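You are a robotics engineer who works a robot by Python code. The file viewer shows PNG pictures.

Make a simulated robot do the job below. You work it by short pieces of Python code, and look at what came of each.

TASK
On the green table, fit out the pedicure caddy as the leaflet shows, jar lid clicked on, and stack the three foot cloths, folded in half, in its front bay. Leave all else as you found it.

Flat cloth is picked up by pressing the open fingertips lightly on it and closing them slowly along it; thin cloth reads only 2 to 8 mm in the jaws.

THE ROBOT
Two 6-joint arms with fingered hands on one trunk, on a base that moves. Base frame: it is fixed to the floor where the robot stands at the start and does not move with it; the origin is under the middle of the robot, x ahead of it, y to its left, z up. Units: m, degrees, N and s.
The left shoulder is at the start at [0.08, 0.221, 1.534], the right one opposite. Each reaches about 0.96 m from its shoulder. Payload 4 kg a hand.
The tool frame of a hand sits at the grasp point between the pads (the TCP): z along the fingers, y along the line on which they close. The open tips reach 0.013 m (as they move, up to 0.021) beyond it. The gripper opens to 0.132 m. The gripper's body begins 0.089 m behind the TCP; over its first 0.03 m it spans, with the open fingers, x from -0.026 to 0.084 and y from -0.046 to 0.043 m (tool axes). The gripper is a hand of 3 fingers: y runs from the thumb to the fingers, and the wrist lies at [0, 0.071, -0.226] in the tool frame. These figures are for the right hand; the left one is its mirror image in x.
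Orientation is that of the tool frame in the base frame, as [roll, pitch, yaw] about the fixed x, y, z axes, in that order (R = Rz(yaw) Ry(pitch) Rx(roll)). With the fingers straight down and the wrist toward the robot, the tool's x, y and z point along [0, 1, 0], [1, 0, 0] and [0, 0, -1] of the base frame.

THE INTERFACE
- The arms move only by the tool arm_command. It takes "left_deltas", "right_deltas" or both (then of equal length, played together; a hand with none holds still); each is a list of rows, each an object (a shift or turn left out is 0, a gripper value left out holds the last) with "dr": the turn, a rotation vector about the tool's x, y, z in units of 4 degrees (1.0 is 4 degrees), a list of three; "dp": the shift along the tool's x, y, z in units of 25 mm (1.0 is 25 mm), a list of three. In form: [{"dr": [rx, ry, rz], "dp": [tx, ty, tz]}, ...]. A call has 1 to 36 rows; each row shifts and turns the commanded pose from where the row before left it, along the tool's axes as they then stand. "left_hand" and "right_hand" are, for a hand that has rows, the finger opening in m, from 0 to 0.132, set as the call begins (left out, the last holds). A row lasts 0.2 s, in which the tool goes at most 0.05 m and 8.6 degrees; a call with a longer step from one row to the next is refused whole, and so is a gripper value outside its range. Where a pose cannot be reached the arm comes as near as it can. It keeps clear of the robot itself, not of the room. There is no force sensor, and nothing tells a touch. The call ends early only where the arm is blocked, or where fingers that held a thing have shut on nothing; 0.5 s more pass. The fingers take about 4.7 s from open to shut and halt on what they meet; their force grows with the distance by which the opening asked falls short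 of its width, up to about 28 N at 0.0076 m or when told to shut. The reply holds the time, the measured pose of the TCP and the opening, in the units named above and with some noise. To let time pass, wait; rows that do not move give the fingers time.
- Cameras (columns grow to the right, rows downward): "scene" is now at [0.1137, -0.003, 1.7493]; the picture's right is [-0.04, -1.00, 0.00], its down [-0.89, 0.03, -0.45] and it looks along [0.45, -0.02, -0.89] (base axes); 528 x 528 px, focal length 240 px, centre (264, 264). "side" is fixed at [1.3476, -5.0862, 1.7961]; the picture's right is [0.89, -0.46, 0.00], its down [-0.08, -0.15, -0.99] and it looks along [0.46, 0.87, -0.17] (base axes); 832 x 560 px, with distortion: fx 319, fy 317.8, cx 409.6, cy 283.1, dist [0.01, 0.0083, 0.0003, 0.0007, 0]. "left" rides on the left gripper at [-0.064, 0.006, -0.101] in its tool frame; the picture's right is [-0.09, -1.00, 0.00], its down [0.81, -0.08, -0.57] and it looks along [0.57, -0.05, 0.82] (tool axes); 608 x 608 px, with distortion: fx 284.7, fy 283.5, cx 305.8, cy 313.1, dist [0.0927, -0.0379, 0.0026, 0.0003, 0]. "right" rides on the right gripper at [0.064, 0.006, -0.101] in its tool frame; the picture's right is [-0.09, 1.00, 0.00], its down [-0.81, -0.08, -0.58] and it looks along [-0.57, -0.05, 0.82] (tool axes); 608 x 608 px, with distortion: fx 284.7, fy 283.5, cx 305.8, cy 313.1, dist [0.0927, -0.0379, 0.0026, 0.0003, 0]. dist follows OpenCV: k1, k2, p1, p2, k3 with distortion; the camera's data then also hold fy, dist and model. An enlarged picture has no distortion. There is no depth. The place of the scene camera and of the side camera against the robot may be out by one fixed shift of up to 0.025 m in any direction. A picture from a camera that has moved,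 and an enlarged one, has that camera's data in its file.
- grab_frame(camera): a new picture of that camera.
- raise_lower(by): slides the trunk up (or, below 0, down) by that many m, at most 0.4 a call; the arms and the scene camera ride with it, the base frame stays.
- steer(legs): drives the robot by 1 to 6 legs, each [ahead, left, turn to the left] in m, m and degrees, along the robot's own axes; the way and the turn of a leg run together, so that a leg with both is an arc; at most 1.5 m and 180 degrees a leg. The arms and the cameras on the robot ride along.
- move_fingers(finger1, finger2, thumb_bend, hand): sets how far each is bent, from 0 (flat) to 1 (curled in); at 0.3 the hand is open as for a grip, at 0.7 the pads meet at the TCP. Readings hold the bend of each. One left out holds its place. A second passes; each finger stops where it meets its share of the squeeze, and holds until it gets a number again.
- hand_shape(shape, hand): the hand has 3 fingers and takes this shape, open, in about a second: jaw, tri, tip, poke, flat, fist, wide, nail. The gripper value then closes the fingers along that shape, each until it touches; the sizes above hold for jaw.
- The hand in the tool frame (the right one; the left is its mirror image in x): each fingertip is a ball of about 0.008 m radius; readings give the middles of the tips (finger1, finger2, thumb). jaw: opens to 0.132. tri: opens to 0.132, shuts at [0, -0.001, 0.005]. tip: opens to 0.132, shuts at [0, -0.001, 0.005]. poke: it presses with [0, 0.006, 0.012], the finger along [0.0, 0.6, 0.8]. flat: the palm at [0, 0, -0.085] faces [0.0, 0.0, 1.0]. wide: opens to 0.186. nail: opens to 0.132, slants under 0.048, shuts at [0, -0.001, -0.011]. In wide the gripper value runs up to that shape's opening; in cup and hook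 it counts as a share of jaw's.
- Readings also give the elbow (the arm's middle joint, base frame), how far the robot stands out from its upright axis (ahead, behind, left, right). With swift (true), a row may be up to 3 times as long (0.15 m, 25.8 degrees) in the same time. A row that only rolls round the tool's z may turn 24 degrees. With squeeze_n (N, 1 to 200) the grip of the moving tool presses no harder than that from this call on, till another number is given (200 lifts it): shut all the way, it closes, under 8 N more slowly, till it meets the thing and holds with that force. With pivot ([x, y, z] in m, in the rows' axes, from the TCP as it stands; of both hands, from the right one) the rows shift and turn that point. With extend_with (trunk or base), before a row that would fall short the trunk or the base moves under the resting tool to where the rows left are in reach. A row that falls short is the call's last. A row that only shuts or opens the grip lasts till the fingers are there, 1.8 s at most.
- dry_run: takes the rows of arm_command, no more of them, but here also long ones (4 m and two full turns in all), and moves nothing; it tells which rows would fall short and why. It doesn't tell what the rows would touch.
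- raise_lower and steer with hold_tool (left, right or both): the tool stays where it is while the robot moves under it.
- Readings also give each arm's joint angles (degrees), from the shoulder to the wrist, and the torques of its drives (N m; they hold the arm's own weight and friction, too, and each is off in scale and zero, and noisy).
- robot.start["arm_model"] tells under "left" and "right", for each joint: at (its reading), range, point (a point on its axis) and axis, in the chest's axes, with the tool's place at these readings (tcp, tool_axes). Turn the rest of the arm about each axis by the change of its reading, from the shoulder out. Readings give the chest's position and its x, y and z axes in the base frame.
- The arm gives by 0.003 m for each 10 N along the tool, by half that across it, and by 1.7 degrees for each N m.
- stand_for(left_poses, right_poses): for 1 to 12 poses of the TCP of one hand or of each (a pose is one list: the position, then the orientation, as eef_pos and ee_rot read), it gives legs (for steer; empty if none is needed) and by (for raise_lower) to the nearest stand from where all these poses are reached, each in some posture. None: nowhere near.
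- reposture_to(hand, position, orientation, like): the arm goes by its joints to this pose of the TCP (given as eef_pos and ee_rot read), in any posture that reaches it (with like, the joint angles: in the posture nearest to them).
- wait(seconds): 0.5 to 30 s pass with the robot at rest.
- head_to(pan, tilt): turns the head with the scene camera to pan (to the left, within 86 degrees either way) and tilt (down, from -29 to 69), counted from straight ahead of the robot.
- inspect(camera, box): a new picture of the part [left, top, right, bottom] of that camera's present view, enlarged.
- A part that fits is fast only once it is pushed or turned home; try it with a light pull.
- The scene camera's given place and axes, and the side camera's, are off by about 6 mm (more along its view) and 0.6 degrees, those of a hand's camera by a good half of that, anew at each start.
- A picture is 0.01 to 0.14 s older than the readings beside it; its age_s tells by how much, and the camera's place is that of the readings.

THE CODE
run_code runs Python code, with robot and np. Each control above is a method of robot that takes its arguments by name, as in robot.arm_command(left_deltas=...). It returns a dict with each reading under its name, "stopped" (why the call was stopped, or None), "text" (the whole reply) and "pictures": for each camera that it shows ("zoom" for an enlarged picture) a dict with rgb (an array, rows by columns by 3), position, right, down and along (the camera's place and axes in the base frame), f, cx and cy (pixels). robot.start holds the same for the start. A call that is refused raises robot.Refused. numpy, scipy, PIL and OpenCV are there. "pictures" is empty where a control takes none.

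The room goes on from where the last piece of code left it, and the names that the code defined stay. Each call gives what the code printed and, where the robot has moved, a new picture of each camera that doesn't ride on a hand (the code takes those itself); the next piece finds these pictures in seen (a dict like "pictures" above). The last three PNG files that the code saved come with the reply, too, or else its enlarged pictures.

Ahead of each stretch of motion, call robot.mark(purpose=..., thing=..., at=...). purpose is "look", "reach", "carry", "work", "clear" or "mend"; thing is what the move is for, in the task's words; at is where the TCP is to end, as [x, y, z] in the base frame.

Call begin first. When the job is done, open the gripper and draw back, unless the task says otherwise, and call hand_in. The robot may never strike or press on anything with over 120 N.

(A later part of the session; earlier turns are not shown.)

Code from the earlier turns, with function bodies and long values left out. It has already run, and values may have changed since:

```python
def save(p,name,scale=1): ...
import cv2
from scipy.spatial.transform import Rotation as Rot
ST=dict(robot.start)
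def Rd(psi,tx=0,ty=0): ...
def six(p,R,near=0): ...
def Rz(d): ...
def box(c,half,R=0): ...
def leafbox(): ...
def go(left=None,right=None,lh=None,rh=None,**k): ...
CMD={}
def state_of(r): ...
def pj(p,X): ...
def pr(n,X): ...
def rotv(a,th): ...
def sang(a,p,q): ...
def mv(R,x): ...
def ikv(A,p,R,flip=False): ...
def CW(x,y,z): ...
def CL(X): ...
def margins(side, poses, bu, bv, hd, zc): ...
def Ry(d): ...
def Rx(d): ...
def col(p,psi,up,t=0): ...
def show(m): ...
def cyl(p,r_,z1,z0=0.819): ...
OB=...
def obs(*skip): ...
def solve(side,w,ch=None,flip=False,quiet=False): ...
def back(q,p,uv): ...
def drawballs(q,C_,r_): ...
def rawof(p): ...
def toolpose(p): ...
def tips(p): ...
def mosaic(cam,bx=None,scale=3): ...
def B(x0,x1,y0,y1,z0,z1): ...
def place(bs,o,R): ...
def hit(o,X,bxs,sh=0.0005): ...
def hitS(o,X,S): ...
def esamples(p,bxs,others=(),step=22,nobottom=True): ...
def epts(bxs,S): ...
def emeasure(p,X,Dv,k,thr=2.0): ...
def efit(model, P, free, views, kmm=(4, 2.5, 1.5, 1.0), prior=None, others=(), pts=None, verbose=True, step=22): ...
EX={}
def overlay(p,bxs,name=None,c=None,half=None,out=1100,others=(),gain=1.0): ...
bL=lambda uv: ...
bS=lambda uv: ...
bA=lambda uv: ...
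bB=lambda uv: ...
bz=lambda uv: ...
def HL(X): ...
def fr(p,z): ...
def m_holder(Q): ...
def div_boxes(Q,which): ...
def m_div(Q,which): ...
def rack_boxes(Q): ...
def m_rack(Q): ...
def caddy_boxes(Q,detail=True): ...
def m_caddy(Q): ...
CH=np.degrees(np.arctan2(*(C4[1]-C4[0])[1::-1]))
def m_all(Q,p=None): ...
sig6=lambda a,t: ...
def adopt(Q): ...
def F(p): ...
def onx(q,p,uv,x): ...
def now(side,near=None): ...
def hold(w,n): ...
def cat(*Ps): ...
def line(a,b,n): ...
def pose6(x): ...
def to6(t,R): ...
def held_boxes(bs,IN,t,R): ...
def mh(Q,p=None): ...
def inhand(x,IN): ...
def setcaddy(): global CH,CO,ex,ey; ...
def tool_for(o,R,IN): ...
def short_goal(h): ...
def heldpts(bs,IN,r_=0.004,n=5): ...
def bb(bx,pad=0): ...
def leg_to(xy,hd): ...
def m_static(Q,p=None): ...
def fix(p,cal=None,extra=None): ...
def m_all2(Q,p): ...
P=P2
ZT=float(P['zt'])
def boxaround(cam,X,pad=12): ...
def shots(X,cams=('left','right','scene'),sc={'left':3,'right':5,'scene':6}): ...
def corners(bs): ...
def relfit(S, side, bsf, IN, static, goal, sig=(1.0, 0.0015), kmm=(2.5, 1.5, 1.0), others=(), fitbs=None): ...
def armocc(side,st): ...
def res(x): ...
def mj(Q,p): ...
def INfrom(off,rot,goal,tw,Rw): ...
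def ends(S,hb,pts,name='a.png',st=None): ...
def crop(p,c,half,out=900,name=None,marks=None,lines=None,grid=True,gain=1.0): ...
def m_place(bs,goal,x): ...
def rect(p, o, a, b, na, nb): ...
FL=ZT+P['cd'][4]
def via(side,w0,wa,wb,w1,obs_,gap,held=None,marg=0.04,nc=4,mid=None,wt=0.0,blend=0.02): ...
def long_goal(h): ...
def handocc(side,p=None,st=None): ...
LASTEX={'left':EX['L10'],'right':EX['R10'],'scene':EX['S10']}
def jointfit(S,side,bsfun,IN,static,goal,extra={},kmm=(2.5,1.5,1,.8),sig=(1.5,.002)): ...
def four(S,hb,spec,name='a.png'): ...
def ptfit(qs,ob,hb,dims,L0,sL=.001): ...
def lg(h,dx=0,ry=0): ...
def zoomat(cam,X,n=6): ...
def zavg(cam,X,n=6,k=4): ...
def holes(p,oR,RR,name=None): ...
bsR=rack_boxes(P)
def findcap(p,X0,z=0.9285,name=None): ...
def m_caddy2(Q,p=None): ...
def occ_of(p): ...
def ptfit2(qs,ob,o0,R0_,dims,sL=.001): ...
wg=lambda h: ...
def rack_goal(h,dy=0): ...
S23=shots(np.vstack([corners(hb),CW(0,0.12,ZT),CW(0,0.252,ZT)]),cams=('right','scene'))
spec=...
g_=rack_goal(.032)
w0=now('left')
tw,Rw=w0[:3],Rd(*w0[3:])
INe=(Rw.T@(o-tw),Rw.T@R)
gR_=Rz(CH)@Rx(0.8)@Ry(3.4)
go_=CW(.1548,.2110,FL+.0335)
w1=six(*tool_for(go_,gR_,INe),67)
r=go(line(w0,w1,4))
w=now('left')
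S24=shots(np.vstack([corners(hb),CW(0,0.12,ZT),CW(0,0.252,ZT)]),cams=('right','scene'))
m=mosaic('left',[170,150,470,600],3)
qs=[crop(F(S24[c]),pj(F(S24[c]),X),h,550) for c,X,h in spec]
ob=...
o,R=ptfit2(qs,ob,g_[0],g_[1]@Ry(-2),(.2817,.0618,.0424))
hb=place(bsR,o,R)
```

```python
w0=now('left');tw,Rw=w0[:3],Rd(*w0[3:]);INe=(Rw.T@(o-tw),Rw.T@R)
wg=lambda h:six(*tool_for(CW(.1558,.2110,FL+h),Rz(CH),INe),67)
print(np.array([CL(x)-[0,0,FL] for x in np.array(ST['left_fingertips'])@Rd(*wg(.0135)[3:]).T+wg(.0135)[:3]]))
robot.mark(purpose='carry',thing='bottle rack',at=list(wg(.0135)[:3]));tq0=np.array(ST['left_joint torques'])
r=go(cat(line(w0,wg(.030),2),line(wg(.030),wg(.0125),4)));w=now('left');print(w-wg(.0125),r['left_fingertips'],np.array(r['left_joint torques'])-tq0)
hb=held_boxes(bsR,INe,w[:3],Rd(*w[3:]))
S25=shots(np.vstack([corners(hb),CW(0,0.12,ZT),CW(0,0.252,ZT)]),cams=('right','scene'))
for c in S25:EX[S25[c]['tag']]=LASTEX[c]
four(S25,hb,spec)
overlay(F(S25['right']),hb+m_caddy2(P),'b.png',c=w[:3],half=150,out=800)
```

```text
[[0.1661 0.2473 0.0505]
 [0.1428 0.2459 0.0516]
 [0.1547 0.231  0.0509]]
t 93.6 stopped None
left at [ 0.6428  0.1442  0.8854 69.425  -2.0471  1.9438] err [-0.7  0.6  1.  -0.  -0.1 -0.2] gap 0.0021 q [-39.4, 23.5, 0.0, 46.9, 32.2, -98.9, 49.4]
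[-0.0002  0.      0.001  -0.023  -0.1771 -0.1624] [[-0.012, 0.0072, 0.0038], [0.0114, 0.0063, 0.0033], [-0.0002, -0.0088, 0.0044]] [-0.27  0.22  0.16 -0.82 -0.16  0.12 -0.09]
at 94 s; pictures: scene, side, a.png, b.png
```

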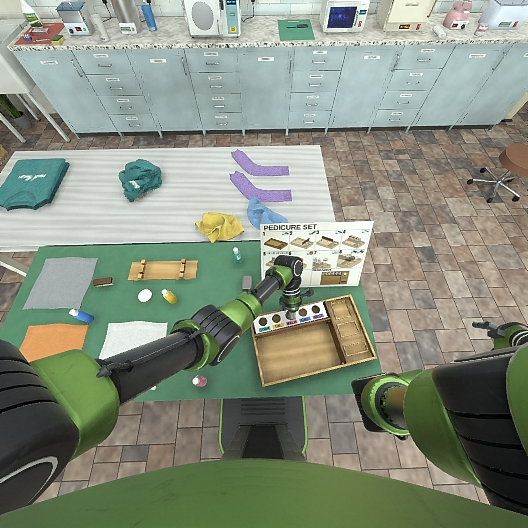

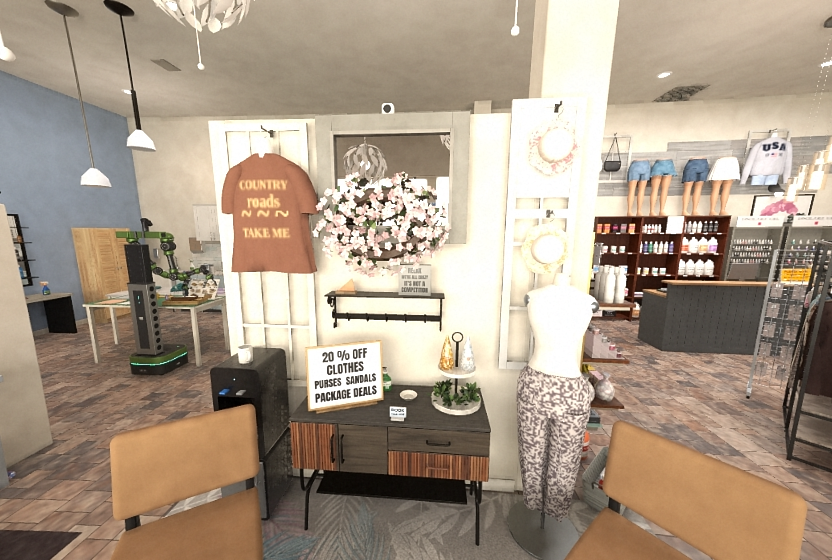

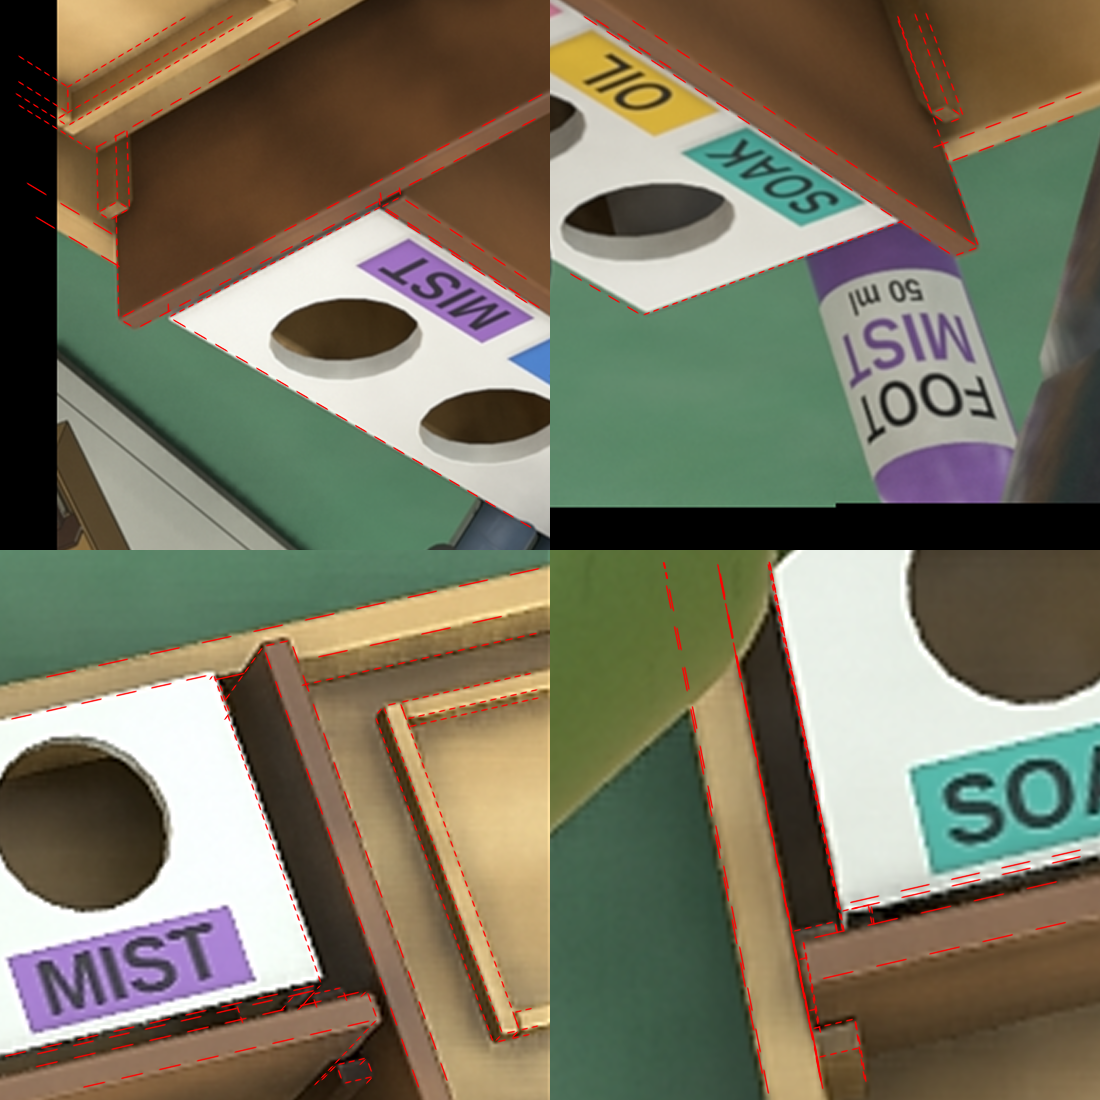

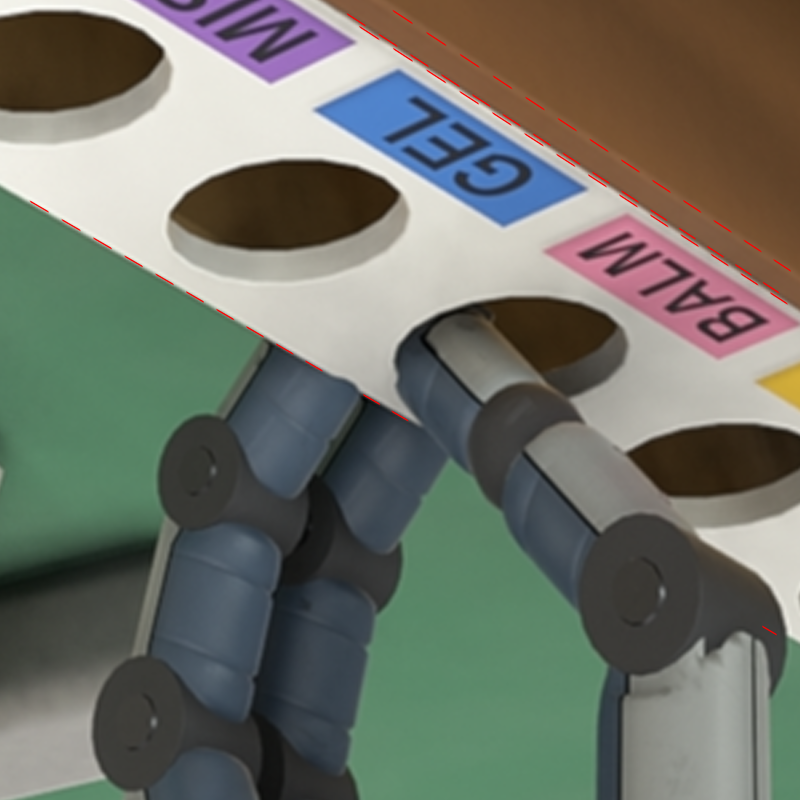

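```python
import inspect as _ins
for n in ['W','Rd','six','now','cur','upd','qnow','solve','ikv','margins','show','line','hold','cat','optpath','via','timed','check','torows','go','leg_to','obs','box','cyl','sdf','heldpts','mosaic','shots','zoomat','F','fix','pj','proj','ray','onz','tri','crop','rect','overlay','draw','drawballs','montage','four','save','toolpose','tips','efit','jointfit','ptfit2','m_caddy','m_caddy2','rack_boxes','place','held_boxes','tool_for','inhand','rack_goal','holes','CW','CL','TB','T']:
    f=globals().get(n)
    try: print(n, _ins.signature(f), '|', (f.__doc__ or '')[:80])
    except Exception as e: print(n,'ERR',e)
print(CMD)
print(now('left'),now('right'))
print(OB.keys())
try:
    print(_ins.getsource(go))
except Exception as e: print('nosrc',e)
```

```text
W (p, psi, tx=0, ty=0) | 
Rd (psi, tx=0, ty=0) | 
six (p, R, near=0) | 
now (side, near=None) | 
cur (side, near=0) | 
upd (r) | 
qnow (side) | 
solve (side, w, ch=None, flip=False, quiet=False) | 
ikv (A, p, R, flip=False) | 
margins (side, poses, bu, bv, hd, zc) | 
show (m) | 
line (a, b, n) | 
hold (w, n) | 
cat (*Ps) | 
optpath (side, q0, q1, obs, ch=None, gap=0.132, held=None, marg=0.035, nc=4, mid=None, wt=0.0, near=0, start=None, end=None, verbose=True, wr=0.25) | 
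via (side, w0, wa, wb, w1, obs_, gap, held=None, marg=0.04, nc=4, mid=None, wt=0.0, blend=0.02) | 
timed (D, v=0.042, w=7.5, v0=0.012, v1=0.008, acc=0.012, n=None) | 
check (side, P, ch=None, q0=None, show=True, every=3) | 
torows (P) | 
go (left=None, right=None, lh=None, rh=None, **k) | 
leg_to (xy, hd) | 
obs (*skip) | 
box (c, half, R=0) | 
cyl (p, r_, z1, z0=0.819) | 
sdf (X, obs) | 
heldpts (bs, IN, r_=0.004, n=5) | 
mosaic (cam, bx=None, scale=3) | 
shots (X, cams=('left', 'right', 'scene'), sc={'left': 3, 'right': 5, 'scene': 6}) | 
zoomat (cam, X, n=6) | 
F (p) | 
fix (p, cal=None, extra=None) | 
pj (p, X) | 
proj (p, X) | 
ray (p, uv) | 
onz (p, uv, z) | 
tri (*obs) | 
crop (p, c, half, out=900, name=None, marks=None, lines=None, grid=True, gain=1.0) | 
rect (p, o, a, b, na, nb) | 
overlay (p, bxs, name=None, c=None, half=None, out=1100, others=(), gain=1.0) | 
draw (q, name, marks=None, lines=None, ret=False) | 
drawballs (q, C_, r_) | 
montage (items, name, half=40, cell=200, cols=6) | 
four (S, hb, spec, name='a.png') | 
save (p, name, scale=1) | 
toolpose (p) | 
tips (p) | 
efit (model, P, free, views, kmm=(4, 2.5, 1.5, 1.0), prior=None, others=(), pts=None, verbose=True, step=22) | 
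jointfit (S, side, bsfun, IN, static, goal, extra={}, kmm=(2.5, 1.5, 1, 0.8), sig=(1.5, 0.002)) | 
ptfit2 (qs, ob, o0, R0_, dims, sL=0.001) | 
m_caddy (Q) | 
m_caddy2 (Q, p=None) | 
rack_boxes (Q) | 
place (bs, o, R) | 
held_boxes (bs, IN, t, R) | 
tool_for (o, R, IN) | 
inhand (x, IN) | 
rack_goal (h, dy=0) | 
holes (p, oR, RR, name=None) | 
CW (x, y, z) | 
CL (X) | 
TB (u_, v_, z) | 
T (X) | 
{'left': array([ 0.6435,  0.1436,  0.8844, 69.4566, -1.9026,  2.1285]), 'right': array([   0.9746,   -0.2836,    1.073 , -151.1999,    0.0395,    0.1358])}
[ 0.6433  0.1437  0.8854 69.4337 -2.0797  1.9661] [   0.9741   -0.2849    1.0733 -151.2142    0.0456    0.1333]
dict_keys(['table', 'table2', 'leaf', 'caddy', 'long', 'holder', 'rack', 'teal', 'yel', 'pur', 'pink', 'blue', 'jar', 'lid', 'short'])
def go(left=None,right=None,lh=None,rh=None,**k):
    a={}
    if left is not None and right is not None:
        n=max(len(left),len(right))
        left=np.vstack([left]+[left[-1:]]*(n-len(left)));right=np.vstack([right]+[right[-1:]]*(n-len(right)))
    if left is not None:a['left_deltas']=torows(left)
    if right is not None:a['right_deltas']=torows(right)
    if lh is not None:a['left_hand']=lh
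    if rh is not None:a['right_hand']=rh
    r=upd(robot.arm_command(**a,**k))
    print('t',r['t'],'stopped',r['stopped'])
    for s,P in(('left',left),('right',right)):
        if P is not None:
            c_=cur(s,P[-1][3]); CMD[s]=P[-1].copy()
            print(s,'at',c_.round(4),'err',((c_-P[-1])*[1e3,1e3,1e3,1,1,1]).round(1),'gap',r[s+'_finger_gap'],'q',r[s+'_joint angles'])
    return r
at 94 s; pictures: none, as the robot has not moved
```

```python
w=CMD['left']
robot.mark(purpose='clear',thing='rack',at=[float(x) for x in w[:3]])
r=go(left=hold(w,3),lh=0.019)
Xs=[CW(x,y,z) for x in(0,0.32) for y in(0.15,0.26) for z in(ZT,ZT+0.08)]
S=shots(Xs)
print(ST['left_fingertips'])
for c in S: print(c,S[c]['rgb'].shape)
save(S['right'],'a.png');save(S['left'],'b.png');save(S['scene'],'c.png')
```

```text
t 95.3 stopped None
left at [ 0.6427  0.1442  0.8848 69.5259 -2.1442  1.9752] err [-0.8  0.6  0.4  0.1 -0.2 -0.2] gap 0.0207 q [-39.4, 23.6, 0.0, 46.7, 32.2, -98.8, 49.3]
[[-0.0122, 0.0187, 0.0049], [0.0123, 0.0169, 0.0052], [-0.0003, -0.0189, 0.0042]]
left (957, 1238, 3)
right (734, 854, 3)
scene (526, 681, 3)
at 95 s; pictures: scene, side, a.png, b.png, c.png
```

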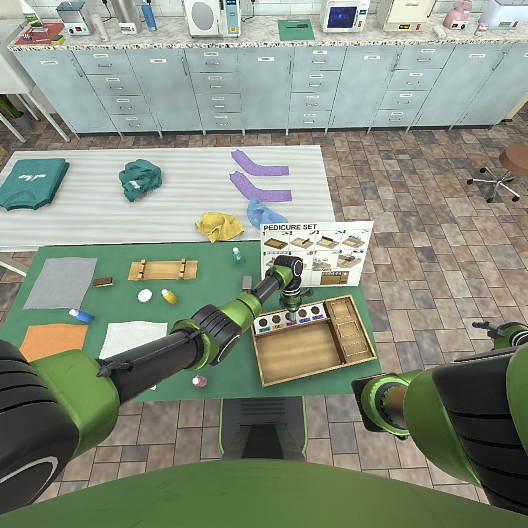

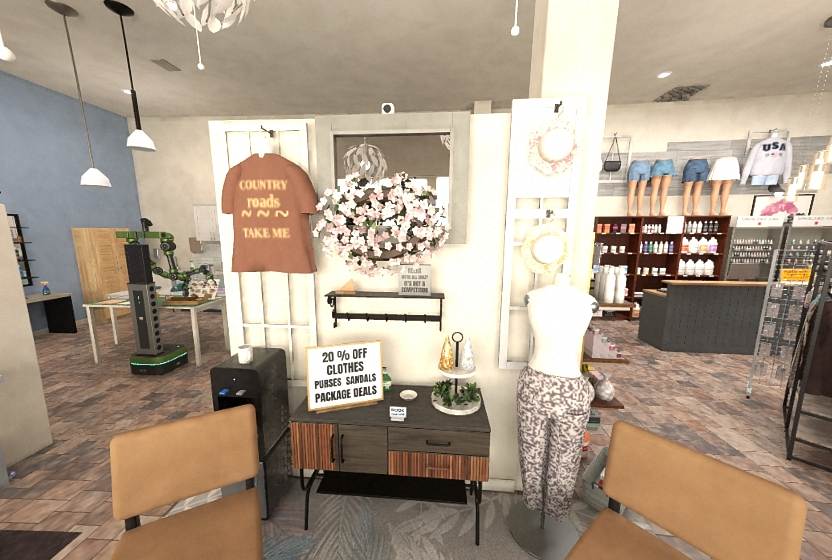

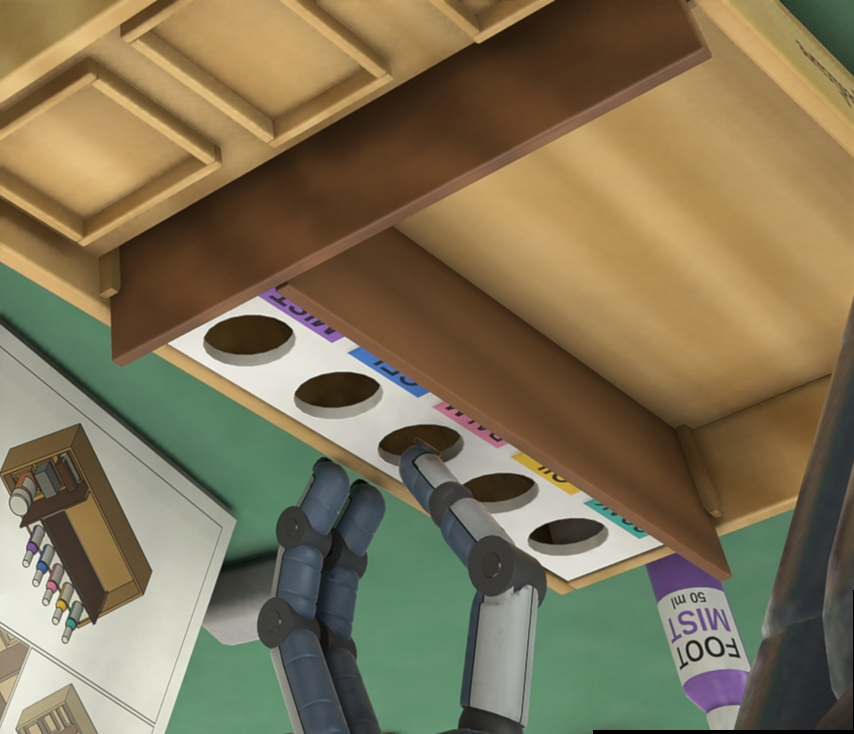

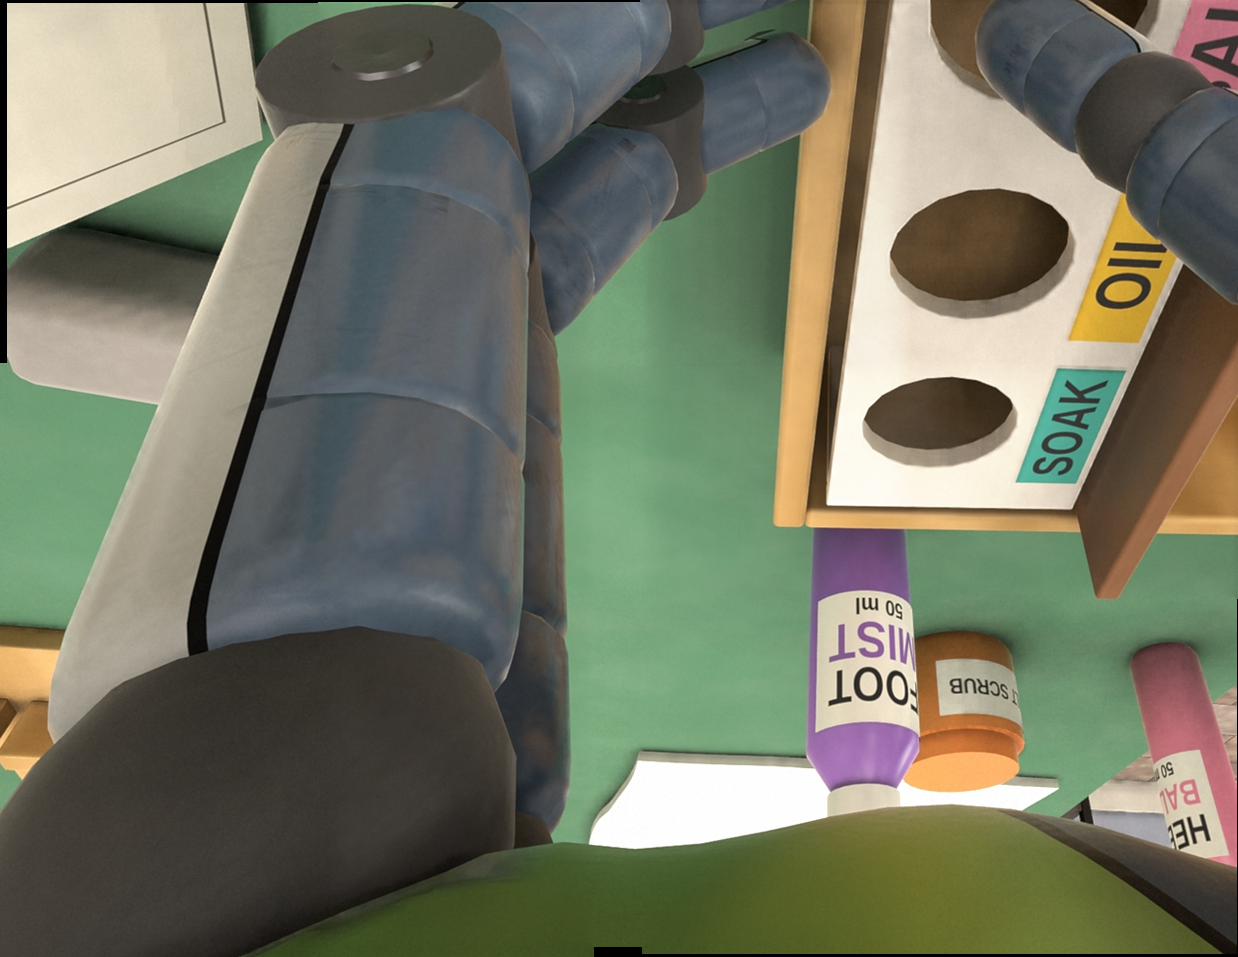

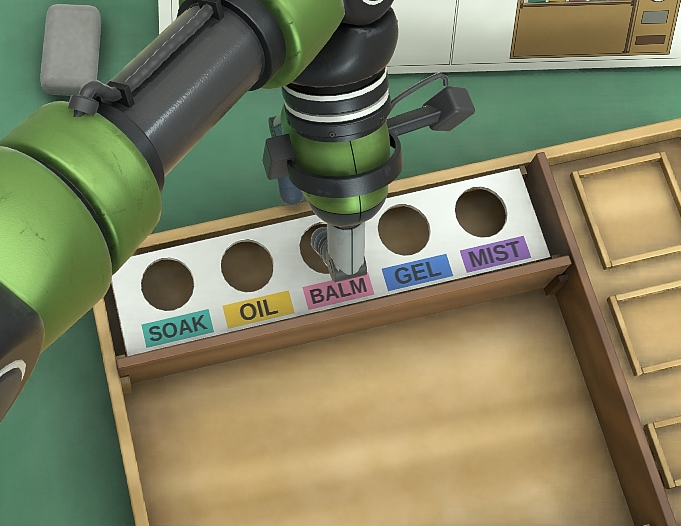

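```python
print(P['rd'], FL, CH)
oR=CW(0.1558,0.211,FL);RR=Rz(CH)
ims=[]
for c in('left','right','scene'):
    p=F(S[c])
    try:
        h,im=holes(p,oR,RR);print(c,(h*1000).round(1).tolist())
    except Exception as e:
        print(c,e); im=rect(p,oR+RR@[-.15,.04,P['rd'][2]],RR[:,0]*.0002,-RR[:,1]*.0002,1500,400)
    im=im.copy()
    for x0 in(-0.1062,-0.0531,0,0.0531,0.1062): cv2.circle(im,(int((x0+.15)/.0002),int((.04-.008)/.0002)),85,(255,0,0),1)
    cv2.rectangle(im,(int((.15-.14085)/.0002),int((.04-.0309)/.0002)),(int((.15+.14085)/.0002),int((.04+.0309)/.0002)),(255,0,0),1)
    ims.append(im)
save(np.vstack(ims),'a.png')
print(LASTEX)
```

```text
[0.2817 0.0618 0.0424 0.0044 0.0043] 0.8304220533797783 -21.951293301040934
left [[-109.3, 6.3, 35.9], [-60.9, 9.3, 40.1], [0.0, 7.0, 34.8], [54.0, 7.0, 34.8], [108.0, 7.0, 34.8]]
right [[-108.0, 7.0, 34.8], [-54.0, 7.0, 34.8], [0.0, 7.0, 34.8], [49.8, 8.8, 36.1], [103.2, 9.1, 36.2]]
scene [[-105.9, 6.7, 35.1], [-52.6, 7.0, 35.3], [-17945.6, -25908.9, 34.8], [53.8, 7.8, 35.2], [107.1, 8.2, 35.1]]
{'left': array([0., 0., 0., 0., 0., 0.]), 'right': array([ 0.0026, -0.0024, -0.0033, -0.0017, -0.0014, -0.0007]), 'scene': array([ 0.0002,  0.0003, -0.0008,  0.0003,  0.0003, -0.0001])}
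at 95 s; pictures: a.png
```

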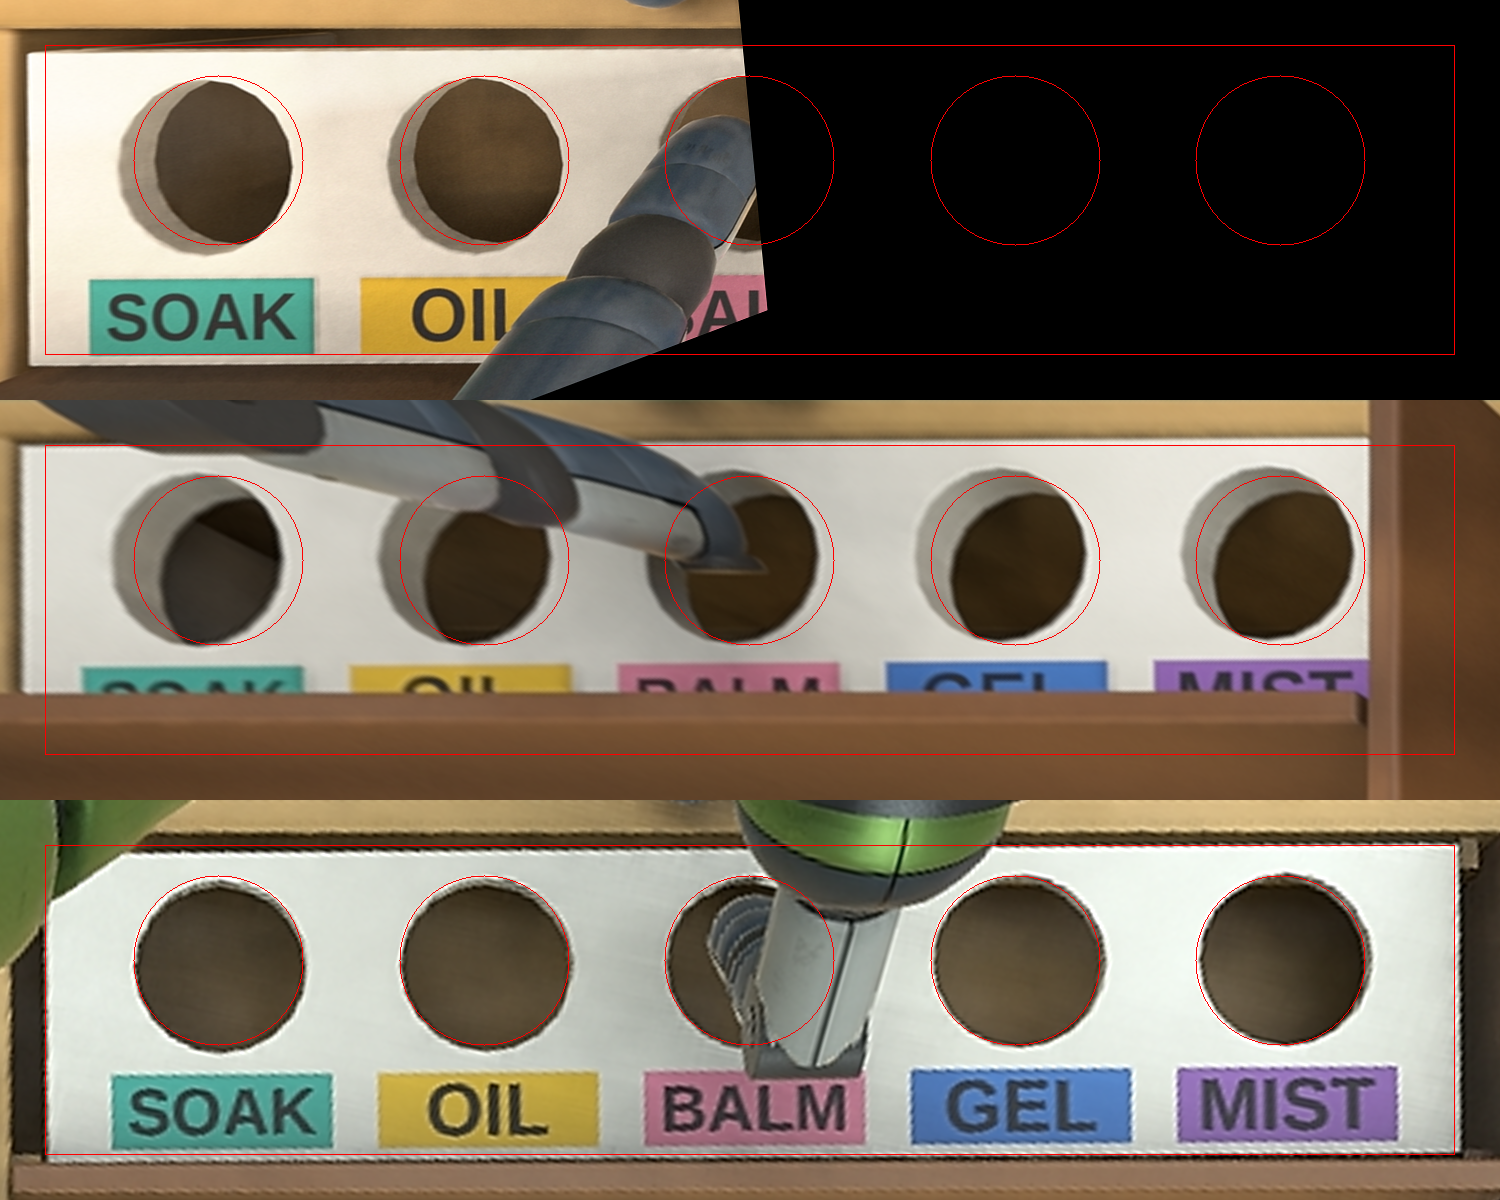

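```python
def m_rack(Q):
    e=Q['rk'];R=Rz(CH)@Rot.from_rotvec(e[:3]).as_matrix();o=CW(0.1558,0.211,FL)+Rz(CH)@e[3:];return place(rack_boxes(Q),o,R)
def statfit(S,model,free={},kmm=(2.5,1.5,1,.8)):
    ks={c:'ex_'+m['tag'] for c,m in S.items()};ini={k:LASTEX[c].copy() for c,k in ks.items()}
    Q=efit(model,{**P,**ini},list(ks.values())+list(free),list(S.values()),kmm=kmm,prior={**{k:(0,sig6(.2,.0015)) for k in ks.values()},**{k:(P[k],s) for k,s in free.items()}})
    for c,k in ks.items():EX[k[3:]]=Q[k];LASTEX[c]=Q[k]
    for k in free:P[k]=Q[k]
    return Q
P['rk']=np.zeros(6)
Q=statfit(S,lambda Q,p:m_caddy2(Q)+m_rack(Q),{'rk':sig6(2,.004)})
e=P['rk'];print('rack rot deg',np.degrees(e[:3]).round(2),'mm',(e[3:]*1e3).round(1))
RR=Rz(CH)@Rot.from_rotvec(e[:3]).as_matrix();oR=CW(0.1558,0.211,FL)+Rz(CH)@e[3:]
def showholes(S,oR,RR):
    ims=[]
    for c in S:
        p=F(S[c]);im=rect(p,oR+RR@[-.15,.04,P['rd'][2]],RR[:,0]*.0002,-RR[:,1]*.0002,1500,400).copy()
        for x0 in(-0.1062,-0.0531,0,0.0531,0.1062): cv2.circle(im,(int((x0+.15)/.0002),int((.04-.008)/.0002)),85,(255,0,0),1)
        cv2.rectangle(im,(int((.15-.14085)/.0002),int((.04-.0309)/.0002)),(int((.15+.14085)/.0002),int((.04+.0309)/.0002)),(255,0,0),1)
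        ims.append(im)
    save(np.vstack(ims),'a.png')
showholes(S,oR,RR)
```

```text
n/median mm per view: [(164, 0.17), (362, 0.2), (295, 0.18)]
  ex_L25 [-0.0077  0.0089  0.005  -0.9625 -0.4537 -0.8266] +- [0.1411 0.1494 0.0869 0.5877 0.4505 0.5268]
  ex_R25 [ 0.1142 -0.0975 -0.2115 -1.9395 -1.1121 -0.9223] +- [0.051  0.0362 0.0332 0.3762 0.3917 0.4935]
  ex_S25 [ 0.0047  0.007  -0.0208  0.1948  0.1654 -0.0499] +- [0.0756 0.0698 0.0339 1.162  1.2777 0.5642]
  rk [-0.0023 -0.      0.0056  0.0001 -0.0008  0.0016] +- [0.0054 0.0022 0.0013 0.0002 0.0003 0.0003]
rack rot deg [-0.13 -0.    0.32] mm [ 0.1 -0.8  1.6]
at 95 s; pictures: a.png
```

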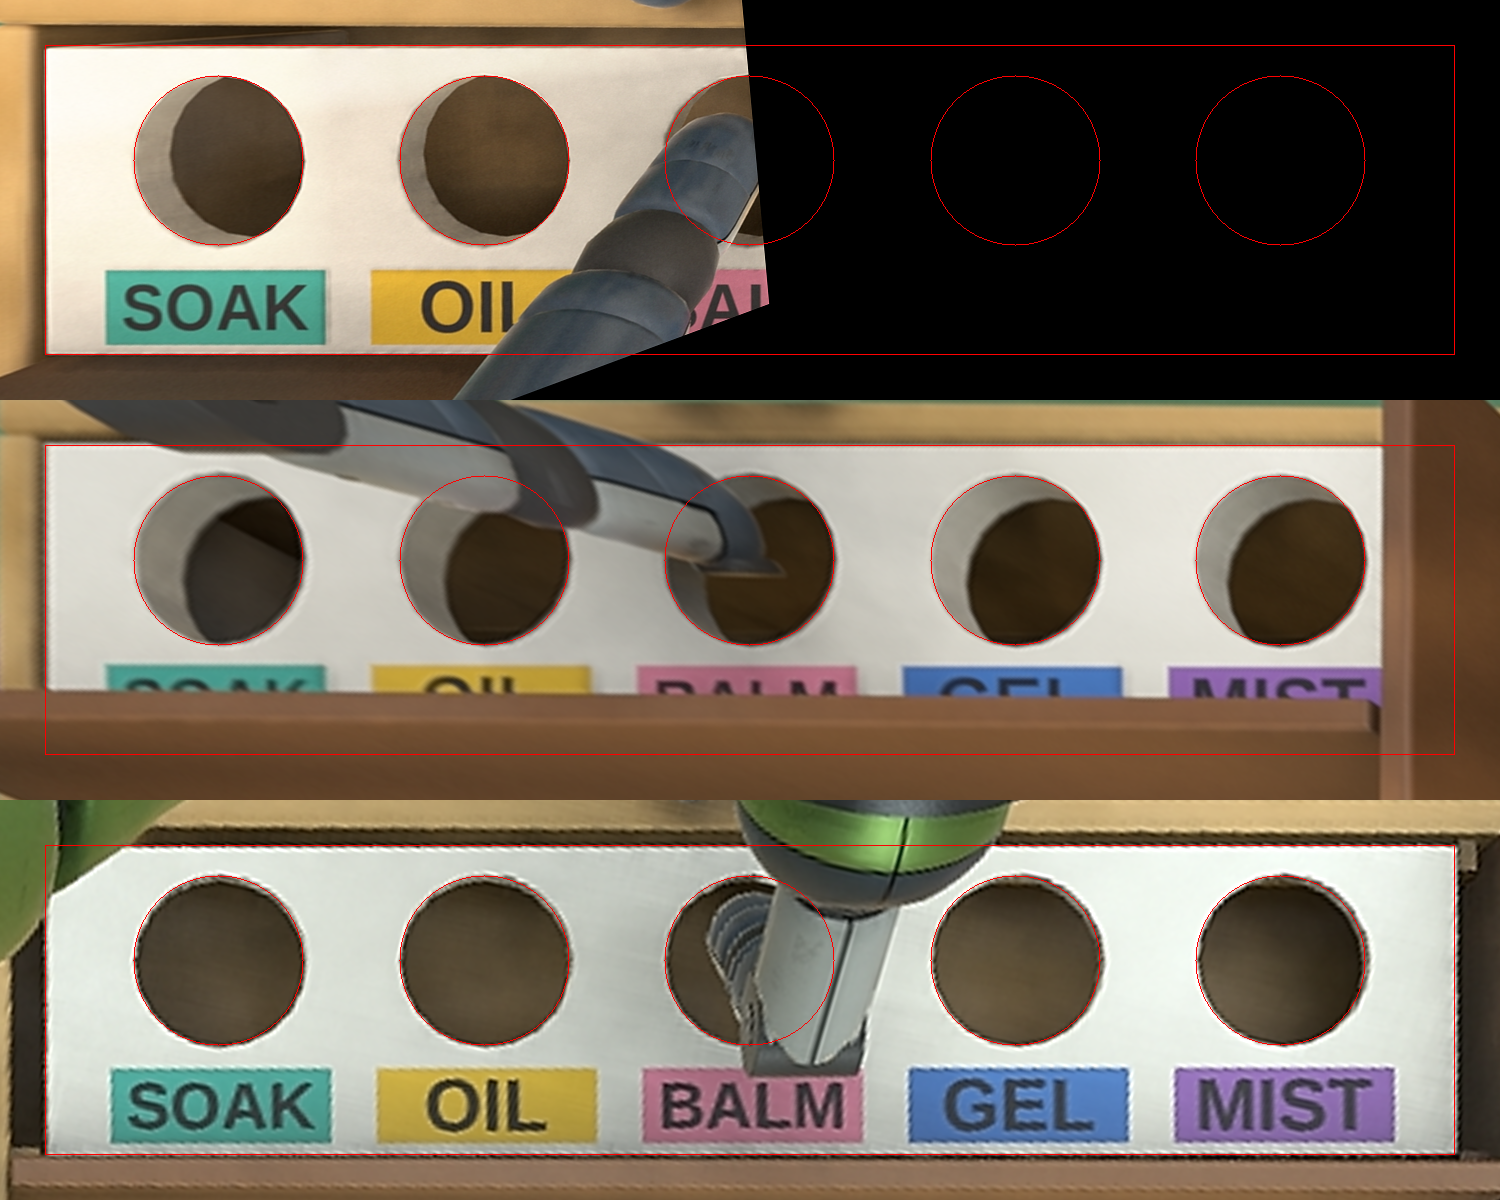

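```python
HOLE={k:oR+RR@[x,0.008,P['rd'][2]] for k,x in zip(['teal','yel','pink','blue','pur'],(-0.1062,-0.0531,0,0.0531,0.1062))}
for k in HOLE: print(k,HOLE[k].round(4),CL(HOLE[k]).round(4))
OB['rack']=box(oR+[0,0,0.021],[0.141,0.031,0.022],CH)
mS=mosaic('scene',[0,225,400,410],6);mS['tag']='S25'
mL=mosaic('left',None,3);mL['tag']='L25'
mR=mosaic('right',None,4);mR['tag']='R25'
print(mS['rgb'].shape,mL['rgb'].shape,mR['rgb'].shape)
save(cv2.resize(mS['rgb'],None,fx=.75,fy=.75,interpolation=cv2.INTER_AREA),'a.png');save(cv2.resize(mL['rgb'],None,fx=.6,fy=.6,interpolation=cv2.INTER_AREA),'b.png');save(cv2.resize(mR['rgb'],None,fx=.5,fy=.5,interpolation=cv2.INTER_AREA),'c.png')
```

```text
teal [0.538  0.1621 0.8743] [0.0496 0.2177 0.8743]
yel [0.5874 0.1426 0.8743] [0.1027 0.218  0.8743]
pink [0.6367 0.123  0.8743] [0.1558 0.2183 0.8743]
blue [0.6861 0.1034 0.8743] [0.2089 0.2186 0.8743]
pur [0.7354 0.0838 0.8743] [0.262  0.2189 0.8743]
(1107, 2397, 3) (1802, 1824, 3) (2408, 2437, 3)
at 95 s; pictures: a.png, b.png, c.png
```

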